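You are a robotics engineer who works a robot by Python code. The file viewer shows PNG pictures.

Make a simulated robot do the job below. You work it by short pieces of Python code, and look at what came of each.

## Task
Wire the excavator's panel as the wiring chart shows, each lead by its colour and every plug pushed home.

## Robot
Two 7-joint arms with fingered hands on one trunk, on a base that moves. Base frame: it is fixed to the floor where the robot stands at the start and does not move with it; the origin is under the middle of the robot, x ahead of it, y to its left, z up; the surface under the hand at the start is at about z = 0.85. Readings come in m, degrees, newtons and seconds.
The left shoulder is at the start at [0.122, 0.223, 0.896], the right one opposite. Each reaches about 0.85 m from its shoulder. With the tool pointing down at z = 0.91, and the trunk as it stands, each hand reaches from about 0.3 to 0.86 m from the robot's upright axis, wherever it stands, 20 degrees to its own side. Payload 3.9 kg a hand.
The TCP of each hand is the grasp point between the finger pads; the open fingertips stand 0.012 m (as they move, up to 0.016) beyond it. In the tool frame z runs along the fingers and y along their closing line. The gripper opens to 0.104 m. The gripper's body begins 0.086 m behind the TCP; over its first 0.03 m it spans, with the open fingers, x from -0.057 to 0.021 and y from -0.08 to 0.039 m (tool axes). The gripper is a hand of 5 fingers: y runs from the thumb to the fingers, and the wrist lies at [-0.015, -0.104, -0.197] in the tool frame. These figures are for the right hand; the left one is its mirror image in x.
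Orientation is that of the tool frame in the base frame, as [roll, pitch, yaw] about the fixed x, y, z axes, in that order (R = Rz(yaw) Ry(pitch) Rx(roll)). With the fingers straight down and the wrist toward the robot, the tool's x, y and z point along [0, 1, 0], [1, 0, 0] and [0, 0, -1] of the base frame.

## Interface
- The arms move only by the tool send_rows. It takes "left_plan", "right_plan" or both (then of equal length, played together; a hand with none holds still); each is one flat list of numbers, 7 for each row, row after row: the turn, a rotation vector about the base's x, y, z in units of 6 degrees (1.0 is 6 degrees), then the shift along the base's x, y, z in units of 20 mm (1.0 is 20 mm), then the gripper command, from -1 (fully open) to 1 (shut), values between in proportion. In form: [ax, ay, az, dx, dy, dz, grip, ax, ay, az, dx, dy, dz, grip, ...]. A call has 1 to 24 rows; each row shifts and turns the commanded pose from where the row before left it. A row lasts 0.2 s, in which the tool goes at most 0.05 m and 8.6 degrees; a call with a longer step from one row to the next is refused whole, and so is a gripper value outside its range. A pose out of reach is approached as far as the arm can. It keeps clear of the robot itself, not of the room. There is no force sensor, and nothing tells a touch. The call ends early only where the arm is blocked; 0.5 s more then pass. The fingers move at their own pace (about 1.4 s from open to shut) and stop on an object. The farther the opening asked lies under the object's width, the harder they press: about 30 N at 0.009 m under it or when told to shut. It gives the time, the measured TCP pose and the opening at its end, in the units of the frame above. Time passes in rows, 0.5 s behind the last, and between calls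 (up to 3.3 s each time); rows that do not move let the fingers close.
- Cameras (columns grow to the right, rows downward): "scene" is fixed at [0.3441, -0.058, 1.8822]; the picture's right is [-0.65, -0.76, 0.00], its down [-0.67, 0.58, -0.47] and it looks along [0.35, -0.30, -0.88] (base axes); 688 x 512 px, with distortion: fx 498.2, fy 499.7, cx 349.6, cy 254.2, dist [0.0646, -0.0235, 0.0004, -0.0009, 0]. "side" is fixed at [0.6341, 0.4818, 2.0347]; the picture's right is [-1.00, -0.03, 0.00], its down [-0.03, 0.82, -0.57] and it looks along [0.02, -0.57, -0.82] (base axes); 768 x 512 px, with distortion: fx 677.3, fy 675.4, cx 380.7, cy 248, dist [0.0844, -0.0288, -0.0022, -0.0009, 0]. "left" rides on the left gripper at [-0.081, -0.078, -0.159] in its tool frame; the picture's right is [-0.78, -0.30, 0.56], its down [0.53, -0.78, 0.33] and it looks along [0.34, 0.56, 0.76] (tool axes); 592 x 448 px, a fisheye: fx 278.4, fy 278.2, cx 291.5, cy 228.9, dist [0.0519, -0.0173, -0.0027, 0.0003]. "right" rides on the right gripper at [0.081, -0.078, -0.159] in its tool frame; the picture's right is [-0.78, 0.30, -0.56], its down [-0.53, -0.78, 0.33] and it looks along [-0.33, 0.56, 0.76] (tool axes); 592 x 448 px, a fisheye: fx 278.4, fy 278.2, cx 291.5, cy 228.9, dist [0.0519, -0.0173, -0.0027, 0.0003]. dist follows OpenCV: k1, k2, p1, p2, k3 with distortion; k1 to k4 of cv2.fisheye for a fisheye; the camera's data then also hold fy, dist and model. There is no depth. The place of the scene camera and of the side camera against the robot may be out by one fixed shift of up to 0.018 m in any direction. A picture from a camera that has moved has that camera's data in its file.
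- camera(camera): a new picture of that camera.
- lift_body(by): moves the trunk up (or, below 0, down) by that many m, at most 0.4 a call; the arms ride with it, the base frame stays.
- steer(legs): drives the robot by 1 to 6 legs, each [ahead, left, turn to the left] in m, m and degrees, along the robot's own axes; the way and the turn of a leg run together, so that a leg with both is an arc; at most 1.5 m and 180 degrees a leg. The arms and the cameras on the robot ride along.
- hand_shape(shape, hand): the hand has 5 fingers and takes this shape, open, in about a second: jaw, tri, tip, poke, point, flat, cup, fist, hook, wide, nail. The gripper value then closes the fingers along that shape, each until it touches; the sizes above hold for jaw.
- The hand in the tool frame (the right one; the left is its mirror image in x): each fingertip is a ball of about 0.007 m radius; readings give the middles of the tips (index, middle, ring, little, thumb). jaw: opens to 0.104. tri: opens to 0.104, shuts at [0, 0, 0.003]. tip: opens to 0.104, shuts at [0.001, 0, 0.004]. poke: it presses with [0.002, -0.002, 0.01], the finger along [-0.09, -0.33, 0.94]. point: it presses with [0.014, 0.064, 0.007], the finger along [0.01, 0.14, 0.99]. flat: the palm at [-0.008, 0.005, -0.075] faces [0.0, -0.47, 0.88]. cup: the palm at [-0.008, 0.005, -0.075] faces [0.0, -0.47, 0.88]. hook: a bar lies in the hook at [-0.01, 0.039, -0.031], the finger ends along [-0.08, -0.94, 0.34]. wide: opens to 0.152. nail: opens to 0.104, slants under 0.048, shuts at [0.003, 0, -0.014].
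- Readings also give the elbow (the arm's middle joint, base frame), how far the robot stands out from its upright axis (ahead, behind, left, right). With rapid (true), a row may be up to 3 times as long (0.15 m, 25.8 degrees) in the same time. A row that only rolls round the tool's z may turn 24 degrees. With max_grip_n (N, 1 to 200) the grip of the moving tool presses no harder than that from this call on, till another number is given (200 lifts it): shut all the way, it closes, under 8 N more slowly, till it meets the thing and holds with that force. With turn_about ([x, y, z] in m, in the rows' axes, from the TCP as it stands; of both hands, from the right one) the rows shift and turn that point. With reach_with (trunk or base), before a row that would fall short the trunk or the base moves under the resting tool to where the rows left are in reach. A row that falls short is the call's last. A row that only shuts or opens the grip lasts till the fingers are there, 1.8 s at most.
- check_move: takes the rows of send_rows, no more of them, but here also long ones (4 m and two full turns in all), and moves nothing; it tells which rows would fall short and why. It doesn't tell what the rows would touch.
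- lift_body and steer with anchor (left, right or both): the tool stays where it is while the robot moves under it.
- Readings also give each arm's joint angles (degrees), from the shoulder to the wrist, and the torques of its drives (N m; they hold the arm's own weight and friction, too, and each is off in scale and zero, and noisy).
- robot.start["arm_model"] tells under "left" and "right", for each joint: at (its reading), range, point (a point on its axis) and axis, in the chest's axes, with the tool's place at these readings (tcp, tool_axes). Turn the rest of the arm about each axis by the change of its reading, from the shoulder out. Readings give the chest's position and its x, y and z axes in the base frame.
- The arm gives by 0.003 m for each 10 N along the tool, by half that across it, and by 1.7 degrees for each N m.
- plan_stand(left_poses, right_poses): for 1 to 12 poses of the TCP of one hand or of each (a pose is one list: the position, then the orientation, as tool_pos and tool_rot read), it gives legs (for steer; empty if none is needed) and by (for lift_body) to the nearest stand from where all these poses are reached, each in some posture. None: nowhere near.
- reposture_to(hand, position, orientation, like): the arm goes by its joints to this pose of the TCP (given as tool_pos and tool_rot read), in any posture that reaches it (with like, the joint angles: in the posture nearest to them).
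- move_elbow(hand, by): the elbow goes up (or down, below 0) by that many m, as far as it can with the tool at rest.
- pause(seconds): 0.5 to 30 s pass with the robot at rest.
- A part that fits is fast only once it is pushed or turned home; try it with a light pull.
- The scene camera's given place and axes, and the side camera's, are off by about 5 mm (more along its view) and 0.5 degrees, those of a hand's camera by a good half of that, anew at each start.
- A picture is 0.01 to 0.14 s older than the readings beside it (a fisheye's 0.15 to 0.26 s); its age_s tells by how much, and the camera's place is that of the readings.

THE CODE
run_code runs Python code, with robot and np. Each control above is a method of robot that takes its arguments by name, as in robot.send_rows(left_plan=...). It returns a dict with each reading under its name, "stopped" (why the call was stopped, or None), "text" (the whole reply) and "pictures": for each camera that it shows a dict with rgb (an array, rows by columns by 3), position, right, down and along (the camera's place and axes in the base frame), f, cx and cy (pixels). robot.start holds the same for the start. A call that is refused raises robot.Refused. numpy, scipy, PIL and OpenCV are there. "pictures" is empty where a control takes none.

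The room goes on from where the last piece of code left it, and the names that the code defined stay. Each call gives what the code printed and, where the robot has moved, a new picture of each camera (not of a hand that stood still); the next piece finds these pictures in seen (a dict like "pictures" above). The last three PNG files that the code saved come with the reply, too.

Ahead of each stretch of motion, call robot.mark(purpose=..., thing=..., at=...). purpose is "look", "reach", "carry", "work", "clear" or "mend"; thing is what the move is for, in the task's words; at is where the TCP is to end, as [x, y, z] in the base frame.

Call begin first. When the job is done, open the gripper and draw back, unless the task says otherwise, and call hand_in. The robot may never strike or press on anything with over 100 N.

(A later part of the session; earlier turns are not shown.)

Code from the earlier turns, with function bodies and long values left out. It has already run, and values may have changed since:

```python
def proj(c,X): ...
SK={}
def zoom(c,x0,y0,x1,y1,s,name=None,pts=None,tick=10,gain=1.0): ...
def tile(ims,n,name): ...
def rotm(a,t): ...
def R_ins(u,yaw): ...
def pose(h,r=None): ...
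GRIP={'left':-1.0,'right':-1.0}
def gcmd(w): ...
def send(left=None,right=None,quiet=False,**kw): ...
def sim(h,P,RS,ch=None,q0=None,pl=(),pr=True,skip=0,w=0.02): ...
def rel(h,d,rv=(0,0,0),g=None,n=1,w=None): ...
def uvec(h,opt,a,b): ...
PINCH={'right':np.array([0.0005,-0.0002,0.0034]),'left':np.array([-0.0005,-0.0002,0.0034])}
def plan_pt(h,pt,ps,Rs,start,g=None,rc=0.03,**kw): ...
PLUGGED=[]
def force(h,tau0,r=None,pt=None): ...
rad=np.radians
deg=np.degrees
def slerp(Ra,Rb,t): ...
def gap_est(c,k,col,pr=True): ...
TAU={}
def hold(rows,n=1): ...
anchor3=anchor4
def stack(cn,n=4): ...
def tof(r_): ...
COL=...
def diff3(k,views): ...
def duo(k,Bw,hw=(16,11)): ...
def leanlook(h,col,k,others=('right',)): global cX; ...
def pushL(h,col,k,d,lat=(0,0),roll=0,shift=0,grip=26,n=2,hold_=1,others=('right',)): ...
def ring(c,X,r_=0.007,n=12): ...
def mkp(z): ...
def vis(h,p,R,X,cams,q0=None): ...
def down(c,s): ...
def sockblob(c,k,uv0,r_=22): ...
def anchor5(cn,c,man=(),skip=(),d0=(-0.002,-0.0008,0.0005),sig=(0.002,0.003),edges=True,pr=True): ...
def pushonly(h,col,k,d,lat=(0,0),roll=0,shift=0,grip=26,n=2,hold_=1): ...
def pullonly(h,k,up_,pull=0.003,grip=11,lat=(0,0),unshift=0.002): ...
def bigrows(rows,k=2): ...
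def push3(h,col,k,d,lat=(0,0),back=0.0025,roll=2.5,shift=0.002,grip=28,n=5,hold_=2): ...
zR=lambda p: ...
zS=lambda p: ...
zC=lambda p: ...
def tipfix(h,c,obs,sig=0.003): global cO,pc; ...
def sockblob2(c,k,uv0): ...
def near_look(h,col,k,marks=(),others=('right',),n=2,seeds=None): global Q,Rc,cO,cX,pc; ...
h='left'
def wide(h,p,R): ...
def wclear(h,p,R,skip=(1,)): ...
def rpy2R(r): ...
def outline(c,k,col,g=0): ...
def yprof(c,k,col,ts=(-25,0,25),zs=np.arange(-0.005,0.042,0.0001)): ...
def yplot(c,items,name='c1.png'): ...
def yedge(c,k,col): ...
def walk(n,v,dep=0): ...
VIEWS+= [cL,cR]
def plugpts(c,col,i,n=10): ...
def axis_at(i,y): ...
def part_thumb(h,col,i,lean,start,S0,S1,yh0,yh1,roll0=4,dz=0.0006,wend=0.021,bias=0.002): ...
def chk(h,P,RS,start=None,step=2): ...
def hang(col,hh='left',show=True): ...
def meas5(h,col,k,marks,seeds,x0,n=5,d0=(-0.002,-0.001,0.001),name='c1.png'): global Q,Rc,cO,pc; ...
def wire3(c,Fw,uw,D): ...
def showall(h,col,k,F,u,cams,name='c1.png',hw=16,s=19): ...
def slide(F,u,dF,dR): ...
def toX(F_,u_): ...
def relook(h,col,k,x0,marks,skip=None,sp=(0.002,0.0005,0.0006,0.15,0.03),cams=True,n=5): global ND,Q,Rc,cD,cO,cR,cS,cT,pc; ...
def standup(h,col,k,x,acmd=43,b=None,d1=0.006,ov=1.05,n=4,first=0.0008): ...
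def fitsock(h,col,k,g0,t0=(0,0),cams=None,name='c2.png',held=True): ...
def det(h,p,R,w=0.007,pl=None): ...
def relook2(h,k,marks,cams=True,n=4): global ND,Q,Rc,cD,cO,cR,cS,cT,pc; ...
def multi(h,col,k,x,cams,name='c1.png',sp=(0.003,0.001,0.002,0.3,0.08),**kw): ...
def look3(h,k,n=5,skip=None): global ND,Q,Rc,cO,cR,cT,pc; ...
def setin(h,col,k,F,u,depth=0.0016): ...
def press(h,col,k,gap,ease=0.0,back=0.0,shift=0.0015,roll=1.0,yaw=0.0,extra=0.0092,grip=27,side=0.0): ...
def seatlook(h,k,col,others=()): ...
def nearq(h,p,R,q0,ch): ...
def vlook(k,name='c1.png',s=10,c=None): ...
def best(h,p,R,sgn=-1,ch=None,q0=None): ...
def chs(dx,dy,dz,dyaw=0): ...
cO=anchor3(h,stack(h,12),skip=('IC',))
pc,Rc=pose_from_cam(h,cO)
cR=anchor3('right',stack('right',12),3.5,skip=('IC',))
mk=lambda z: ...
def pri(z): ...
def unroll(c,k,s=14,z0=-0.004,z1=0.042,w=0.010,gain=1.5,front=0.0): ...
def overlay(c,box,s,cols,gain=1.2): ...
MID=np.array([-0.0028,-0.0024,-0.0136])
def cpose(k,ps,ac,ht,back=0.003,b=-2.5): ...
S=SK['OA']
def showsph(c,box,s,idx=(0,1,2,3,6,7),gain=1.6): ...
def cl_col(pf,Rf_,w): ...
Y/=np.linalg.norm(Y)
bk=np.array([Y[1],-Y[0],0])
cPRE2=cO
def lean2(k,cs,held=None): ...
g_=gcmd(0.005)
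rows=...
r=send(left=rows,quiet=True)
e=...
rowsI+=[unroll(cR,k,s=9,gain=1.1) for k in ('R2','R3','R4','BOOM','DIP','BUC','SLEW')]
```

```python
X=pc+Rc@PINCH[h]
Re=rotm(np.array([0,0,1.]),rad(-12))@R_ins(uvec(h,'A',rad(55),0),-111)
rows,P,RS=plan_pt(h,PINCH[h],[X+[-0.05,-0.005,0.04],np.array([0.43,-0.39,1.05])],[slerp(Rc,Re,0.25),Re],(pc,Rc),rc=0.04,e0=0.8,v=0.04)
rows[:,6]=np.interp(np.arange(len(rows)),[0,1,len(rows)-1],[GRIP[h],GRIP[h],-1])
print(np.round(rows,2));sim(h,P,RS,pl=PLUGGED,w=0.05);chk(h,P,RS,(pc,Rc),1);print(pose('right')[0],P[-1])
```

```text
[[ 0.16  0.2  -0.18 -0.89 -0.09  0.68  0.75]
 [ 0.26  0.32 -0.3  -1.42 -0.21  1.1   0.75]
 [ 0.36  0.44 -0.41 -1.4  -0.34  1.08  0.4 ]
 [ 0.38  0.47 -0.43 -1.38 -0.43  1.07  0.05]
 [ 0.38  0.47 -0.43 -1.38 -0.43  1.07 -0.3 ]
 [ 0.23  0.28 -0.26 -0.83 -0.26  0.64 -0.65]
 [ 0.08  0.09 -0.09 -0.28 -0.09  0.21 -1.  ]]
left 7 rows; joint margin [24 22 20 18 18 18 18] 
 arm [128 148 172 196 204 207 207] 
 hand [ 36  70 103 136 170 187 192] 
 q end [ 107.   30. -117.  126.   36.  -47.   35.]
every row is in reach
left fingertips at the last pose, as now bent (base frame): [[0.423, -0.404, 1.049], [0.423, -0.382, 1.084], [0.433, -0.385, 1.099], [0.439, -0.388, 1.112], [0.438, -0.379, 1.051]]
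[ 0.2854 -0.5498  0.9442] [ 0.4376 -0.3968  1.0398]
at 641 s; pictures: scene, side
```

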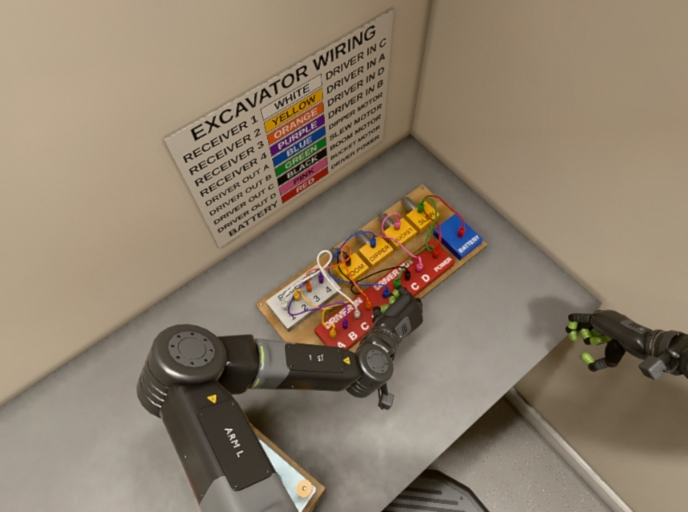

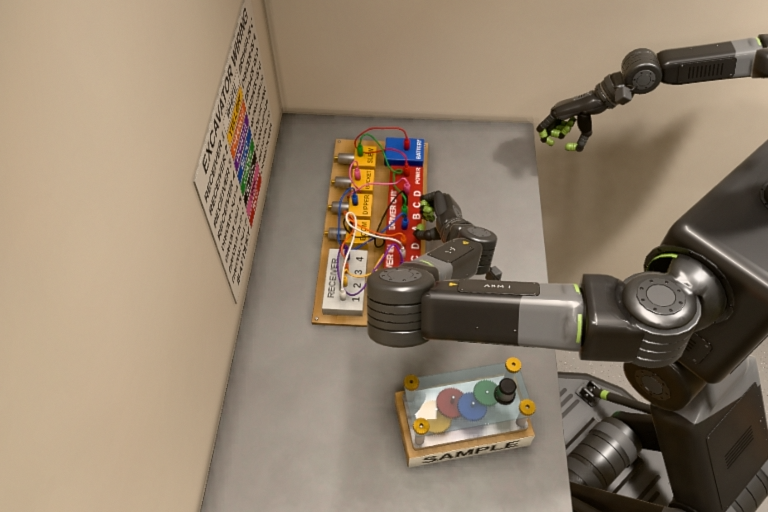

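```python
robot.mark(purpose='clear',thing='wired panel',at=list(map(float,P[-1])))
r=send(left=rows)
print(r['right_opening'],r['left_opening'])
cR=anchor3('right',stack('right',14),3.5);cS=anchor3('scene',stack('scene',8));cD=anchor3('side',stack('side',8))
zoom(cR,65,0,335,135,6,gain=1.1).save('c1.png')
zoom(cS,150,0,500,390,4,gain=1.15).save('c2.png')
ks=['R1','R2','R3','R4','BOOM','DIP','BUC','SLEW','BAT','IA','IB','IC','ID','OA','OB','OC','OD','PW']
tile([unroll(cR,k,s=10,gain=1.1) for k in ks],9,'c3.png')
print({k:round(1000*float(gap_est(cR,k,COL[k],pr=False)),1) for k in ks})
```

```text
t 642.6 stopped: None chest [0.1121, -0.0819, 1.2518] base [0.1312, -0.1003, -45.7]
left [0.4385, -0.3957, 1.0405] [-179.6, -34.9, -33.4] open 0.0707 
   q [108.9, 29.5, -118.5, 126.1, 36.7, -45.8, 36.4] elbow [0.6023, -0.054, 1.3391] 
   tips [-0.0002, 0.0458, 0.0039] [-0.0005, -0.045, 0.0023] tau [13.38, 0.91, 5.89, -0.46, -0.59, 0.11, 0.13]
0.0234 0.0707
(with 270 edges) {'R1': -0.1, 'R2': -0.3, 'R3': 0.0, 'R4': 0.7, 'BOOM': 0.8, 'DIP': 1.0, 'BUC': 1.0, 'SLEW': 10.3, 'BAT': 1.9, 'IA': 8.4, 'IB': 0.7, 'IC': 0.3, 'ID': 0.2, 'OA': 0.6, 'OB': 0.5, 'OC': 1.1, 'OD': -5.5, 'PW': 0.8}
at 643 s; pictures: scene, left, side, c1.png, c2.png, c3.png
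```

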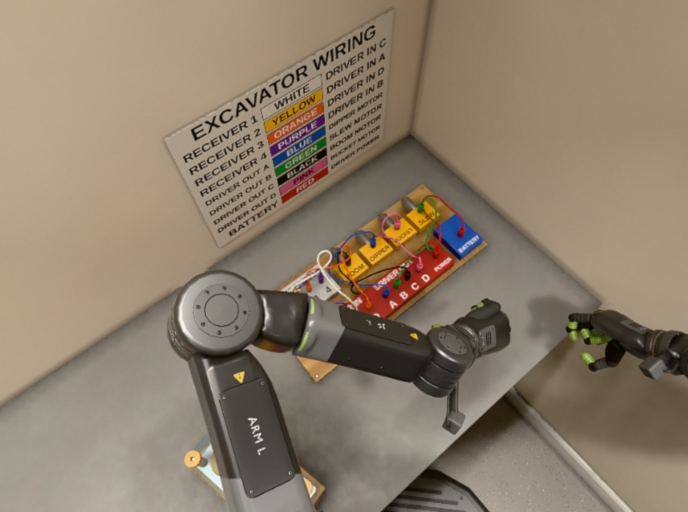

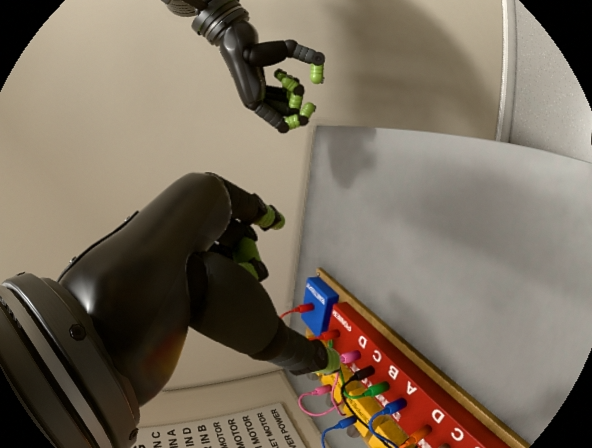

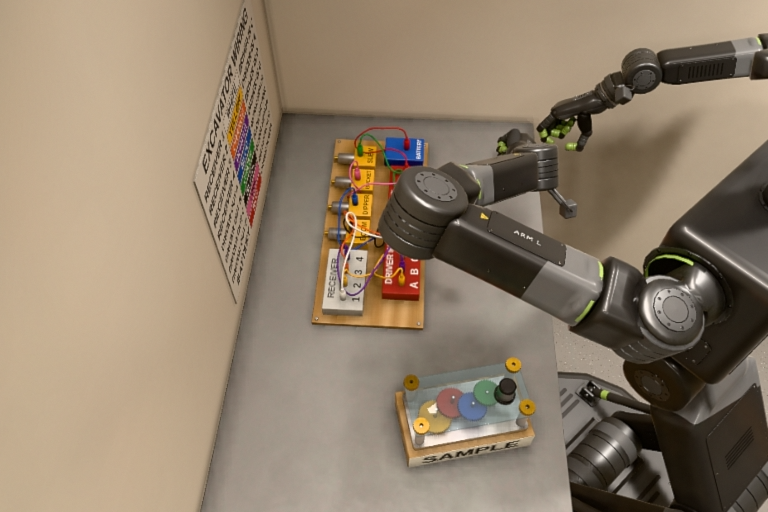

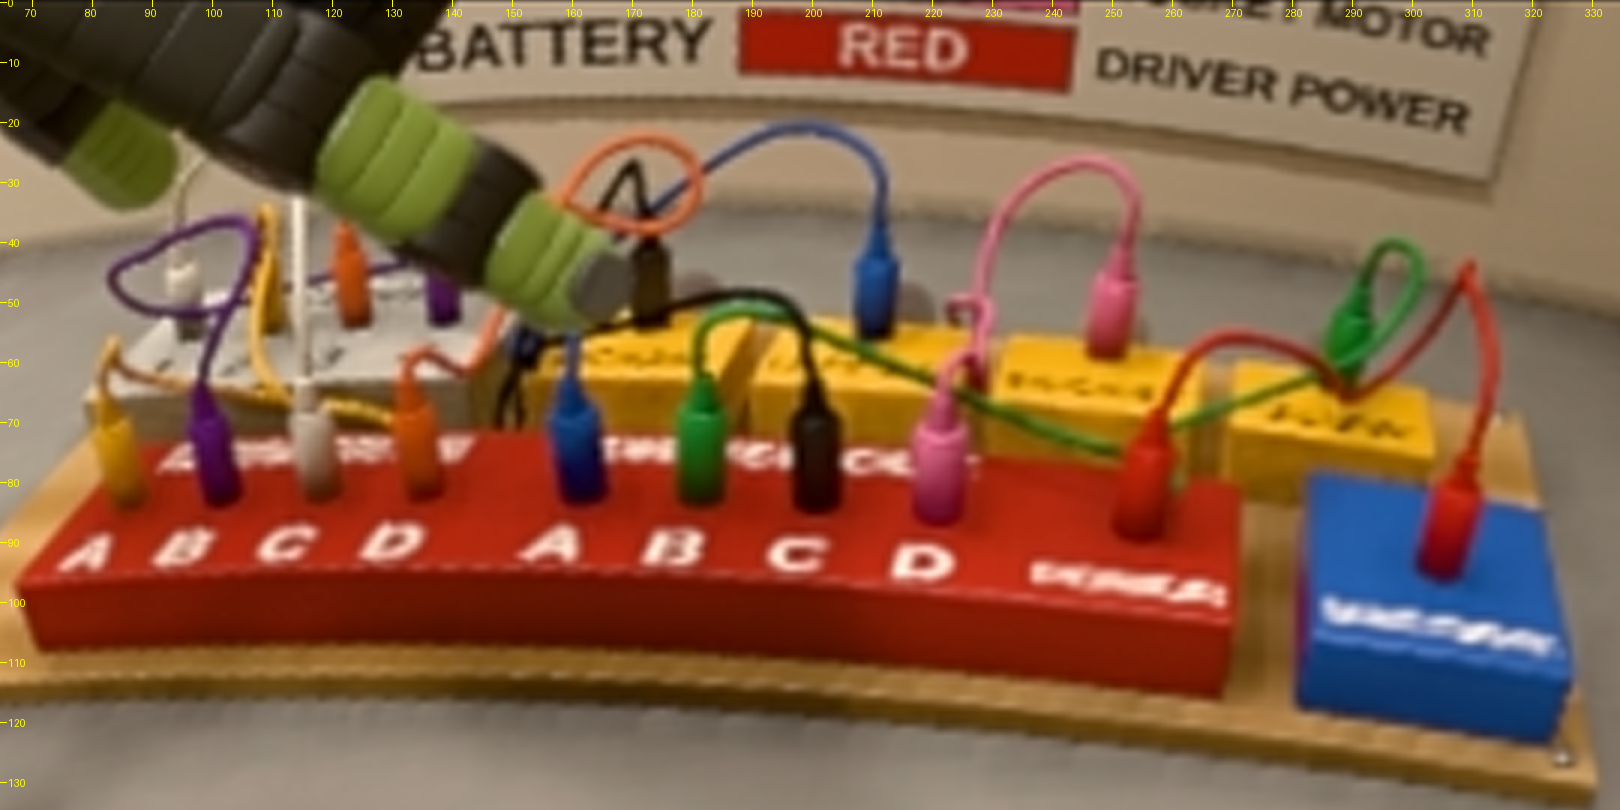

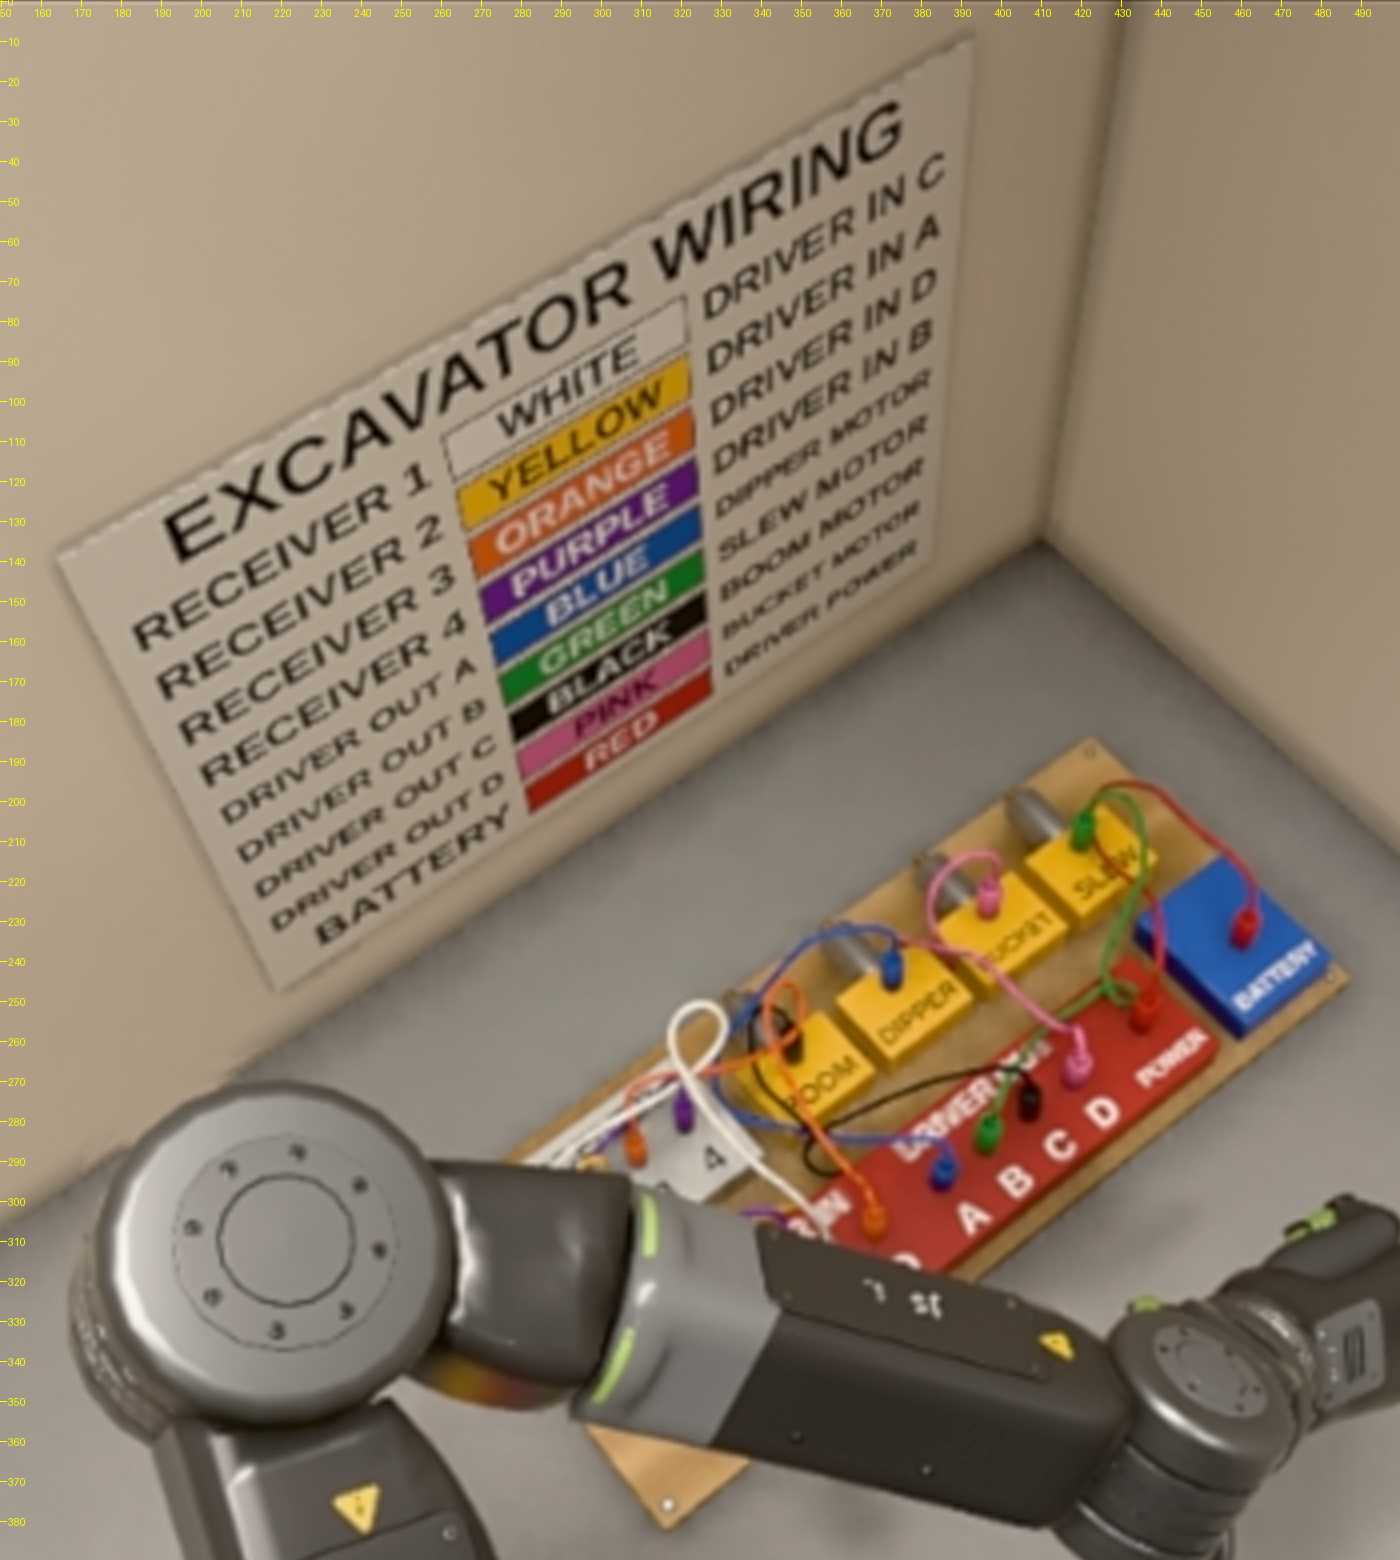

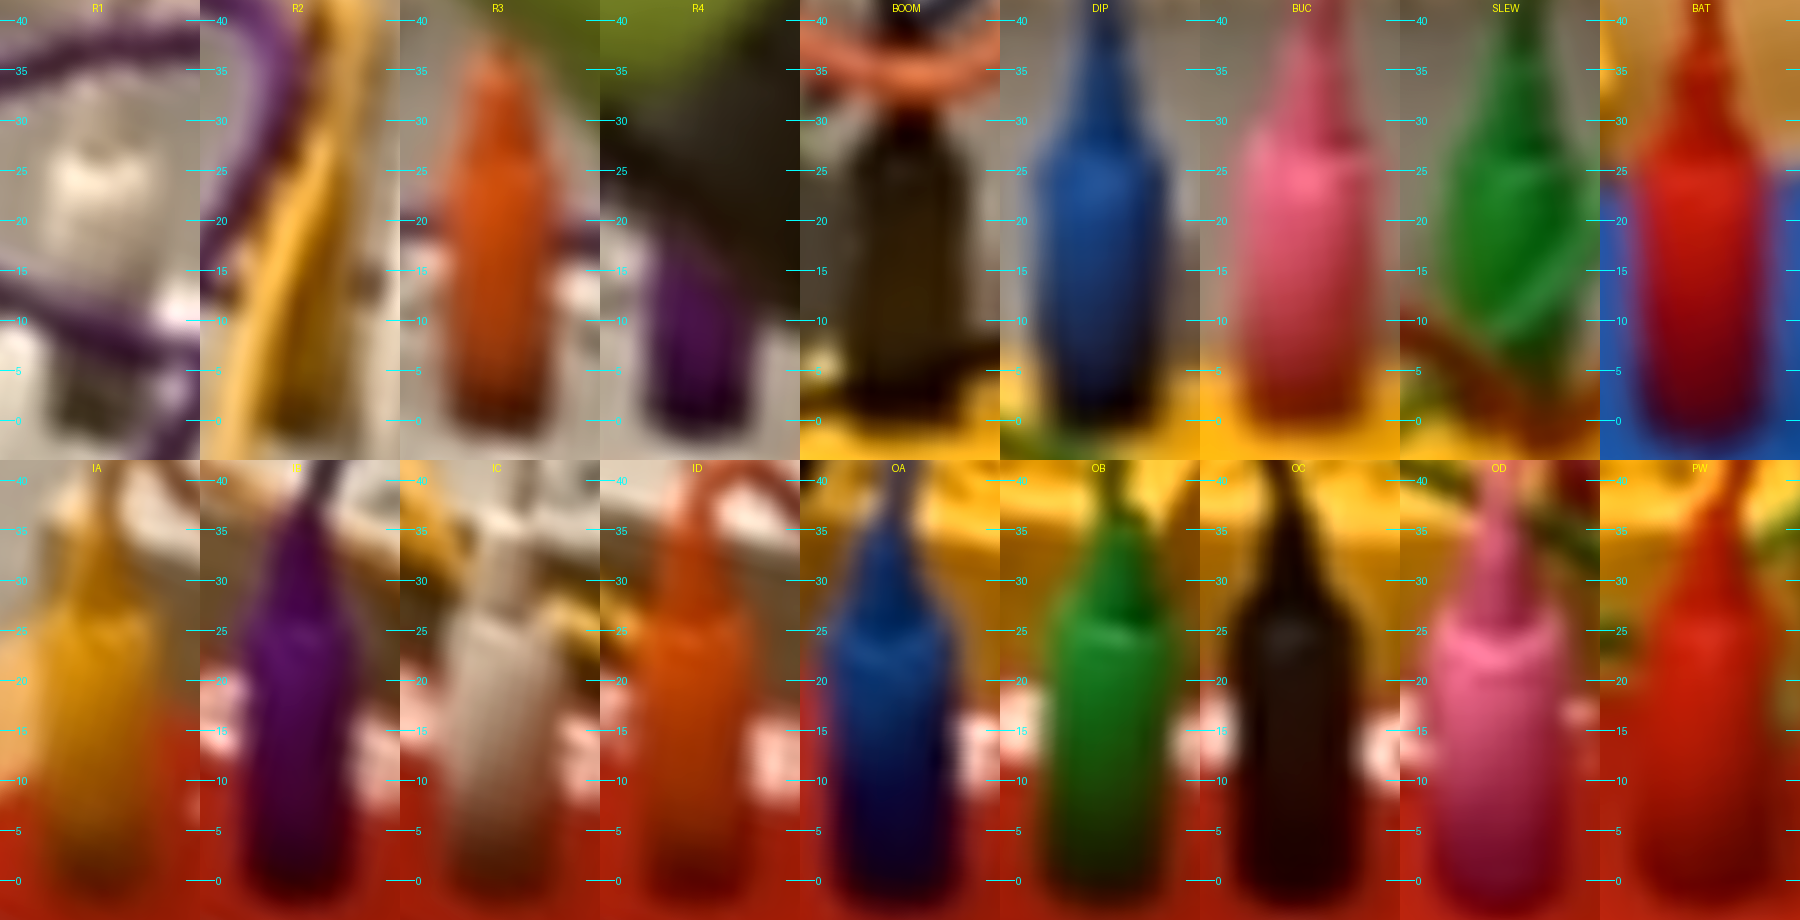

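```python
cL=anchor3(h,stack(h,14))
ims=[]
for c in (VIEWS[14],cPRE2,VIEWS[15]):
    for k in ('OD','PW','BAT'): ims.append(unroll(c,k,s=10,gain=1.2))
for k in ('OD','PW','BAT','SLEW','BUC','DIP'): ims.append(unroll(cL,k,s=10,gain=1.2))
for k in ('SLEW','BUC','DIP'): ims.append(unroll(cD,k,s=10,gain=1.2))
tile(ims,9,'c1.png')
for nm,c in (('14',VIEWS[14]),('pre2',cPRE2),('15',VIEWS[15]),('L',cL)):
    print(nm,{k:round(1000*float(gap_est(c,k,COL[k],pr=False)),1) for k in ('OC','OD','PW','BAT')},'elev BAT %.0f'%deg(np.arcsin((c['position']-SK['BAT'])[2]/np.linalg.norm(c['position']-SK['BAT']))))
```

```text
(with 156 edges) 14 {'OC': 0.5, 'OD': 0.4, 'PW': 1.2, 'BAT': 0.8} elev BAT 9
pre2 {'OC': 0.5, 'OD': 0.1, 'PW': 1.0, 'BAT': 0.3} elev BAT 9
15 {'OC': 0.4, 'OD': 0.3, 'PW': 0.9, 'BAT': 0.8} elev BAT 9
L {'OC': 1.0, 'OD': 0.2, 'PW': 1.5, 'BAT': 2.2} elev BAT 28
at 643 s; pictures: c1.png
```

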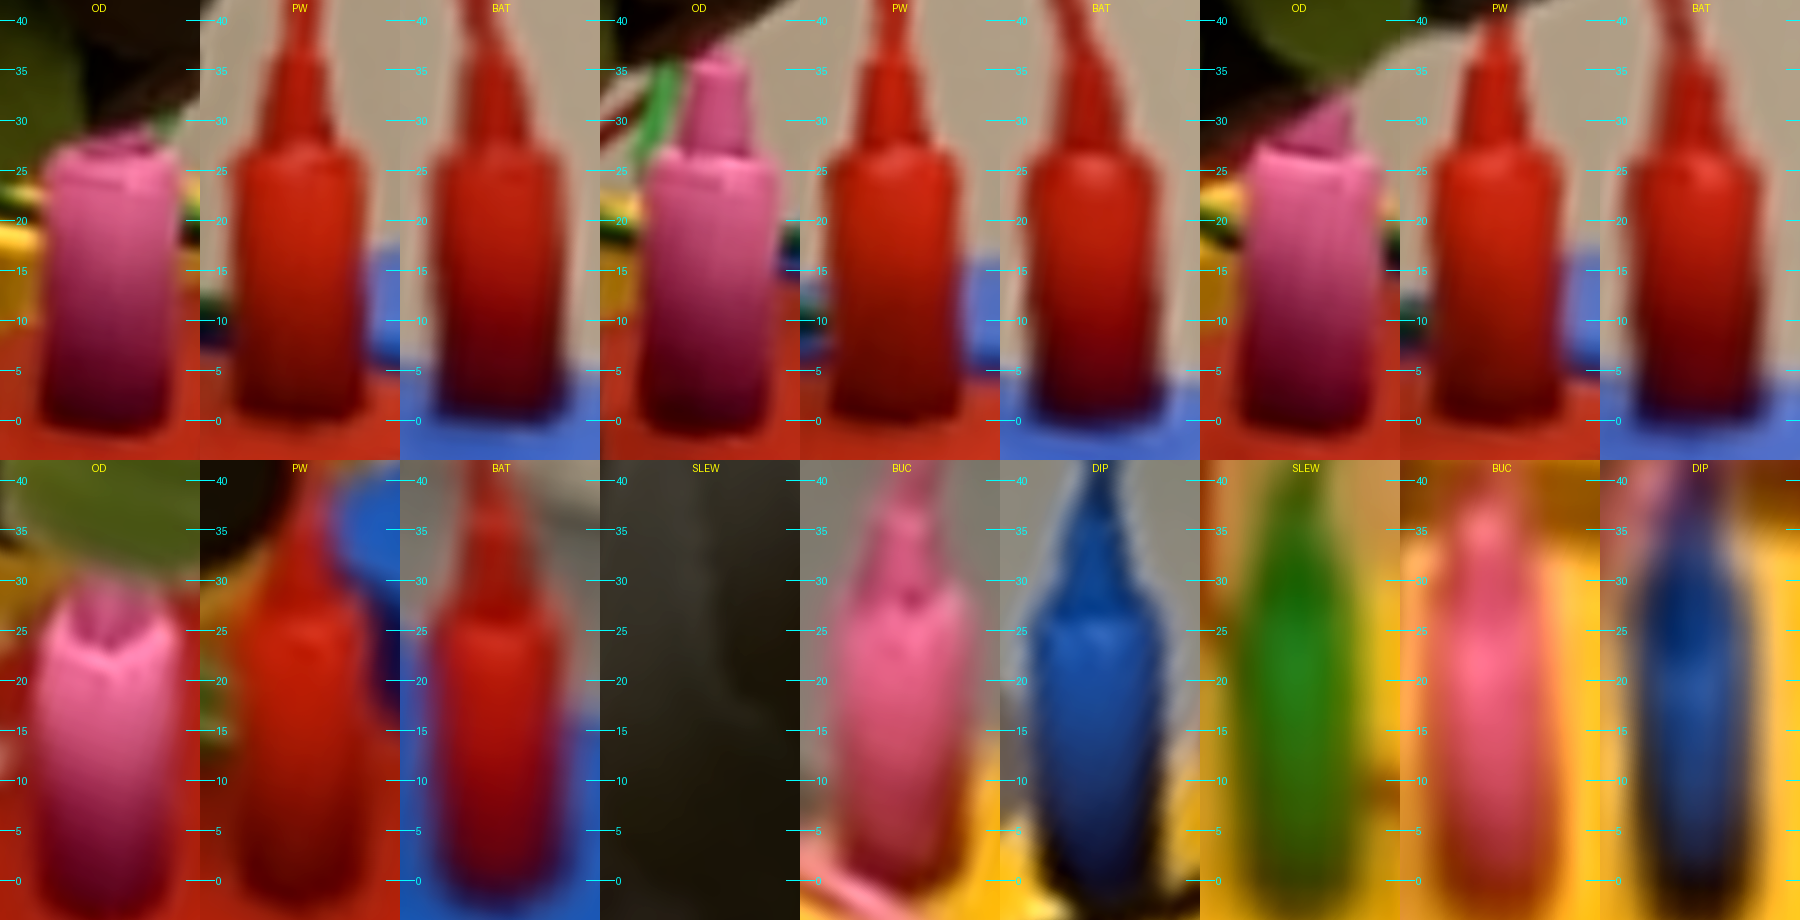

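```python
robot.mark(purpose='clear',thing='wired panel',at=list(map(float,pose('right')[0])))
r=send(right=np.array([[0,0,0,0,0,0,-1.]]))
print(r['left_opening'],r['right_opening'])
```

```text
t 645.1 stopped: None chest [0.112, -0.0819, 1.2518] base [0.1312, -0.1003, -45.7]
right [0.2873, -0.5487, 0.945] [-179.8, -23.6, 69.5] open 0.1018 
   q [66.3, 66.5, -84.9, 108.8, 87.0, -35.4, 19.2] elbow [-0.1347, -0.565, 1.1924] 
   tips [-0.0003, 0.0569, 0.0032] [0.0002, -0.0599, 0.0008] tau [13.27, 3.33, 5.21, 1.98, 0.1, 0.87, 0.0]
0.1028 0.1018
at 645 s; pictures: scene, right, side
```

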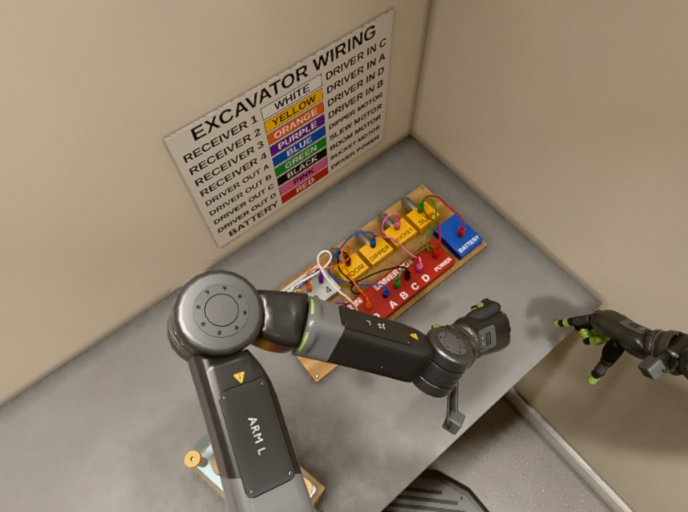

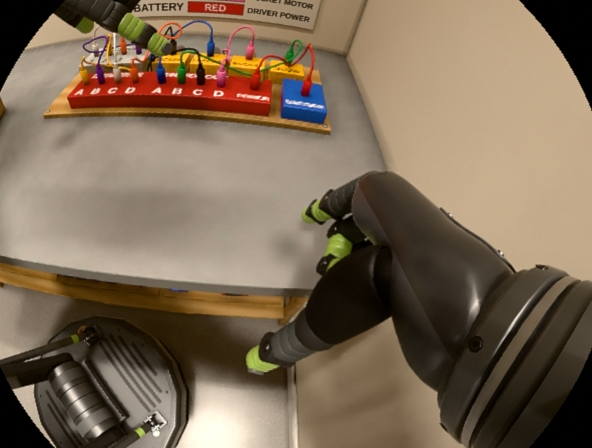

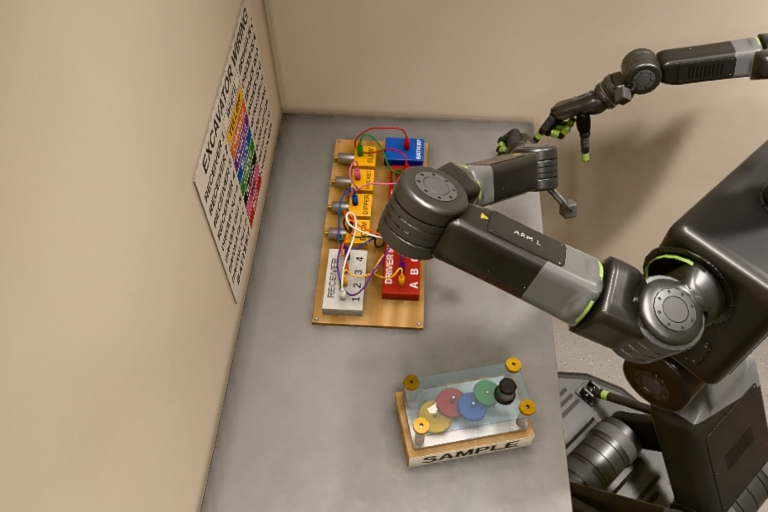

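Request:
hand_in()

```text
Handed in.
```

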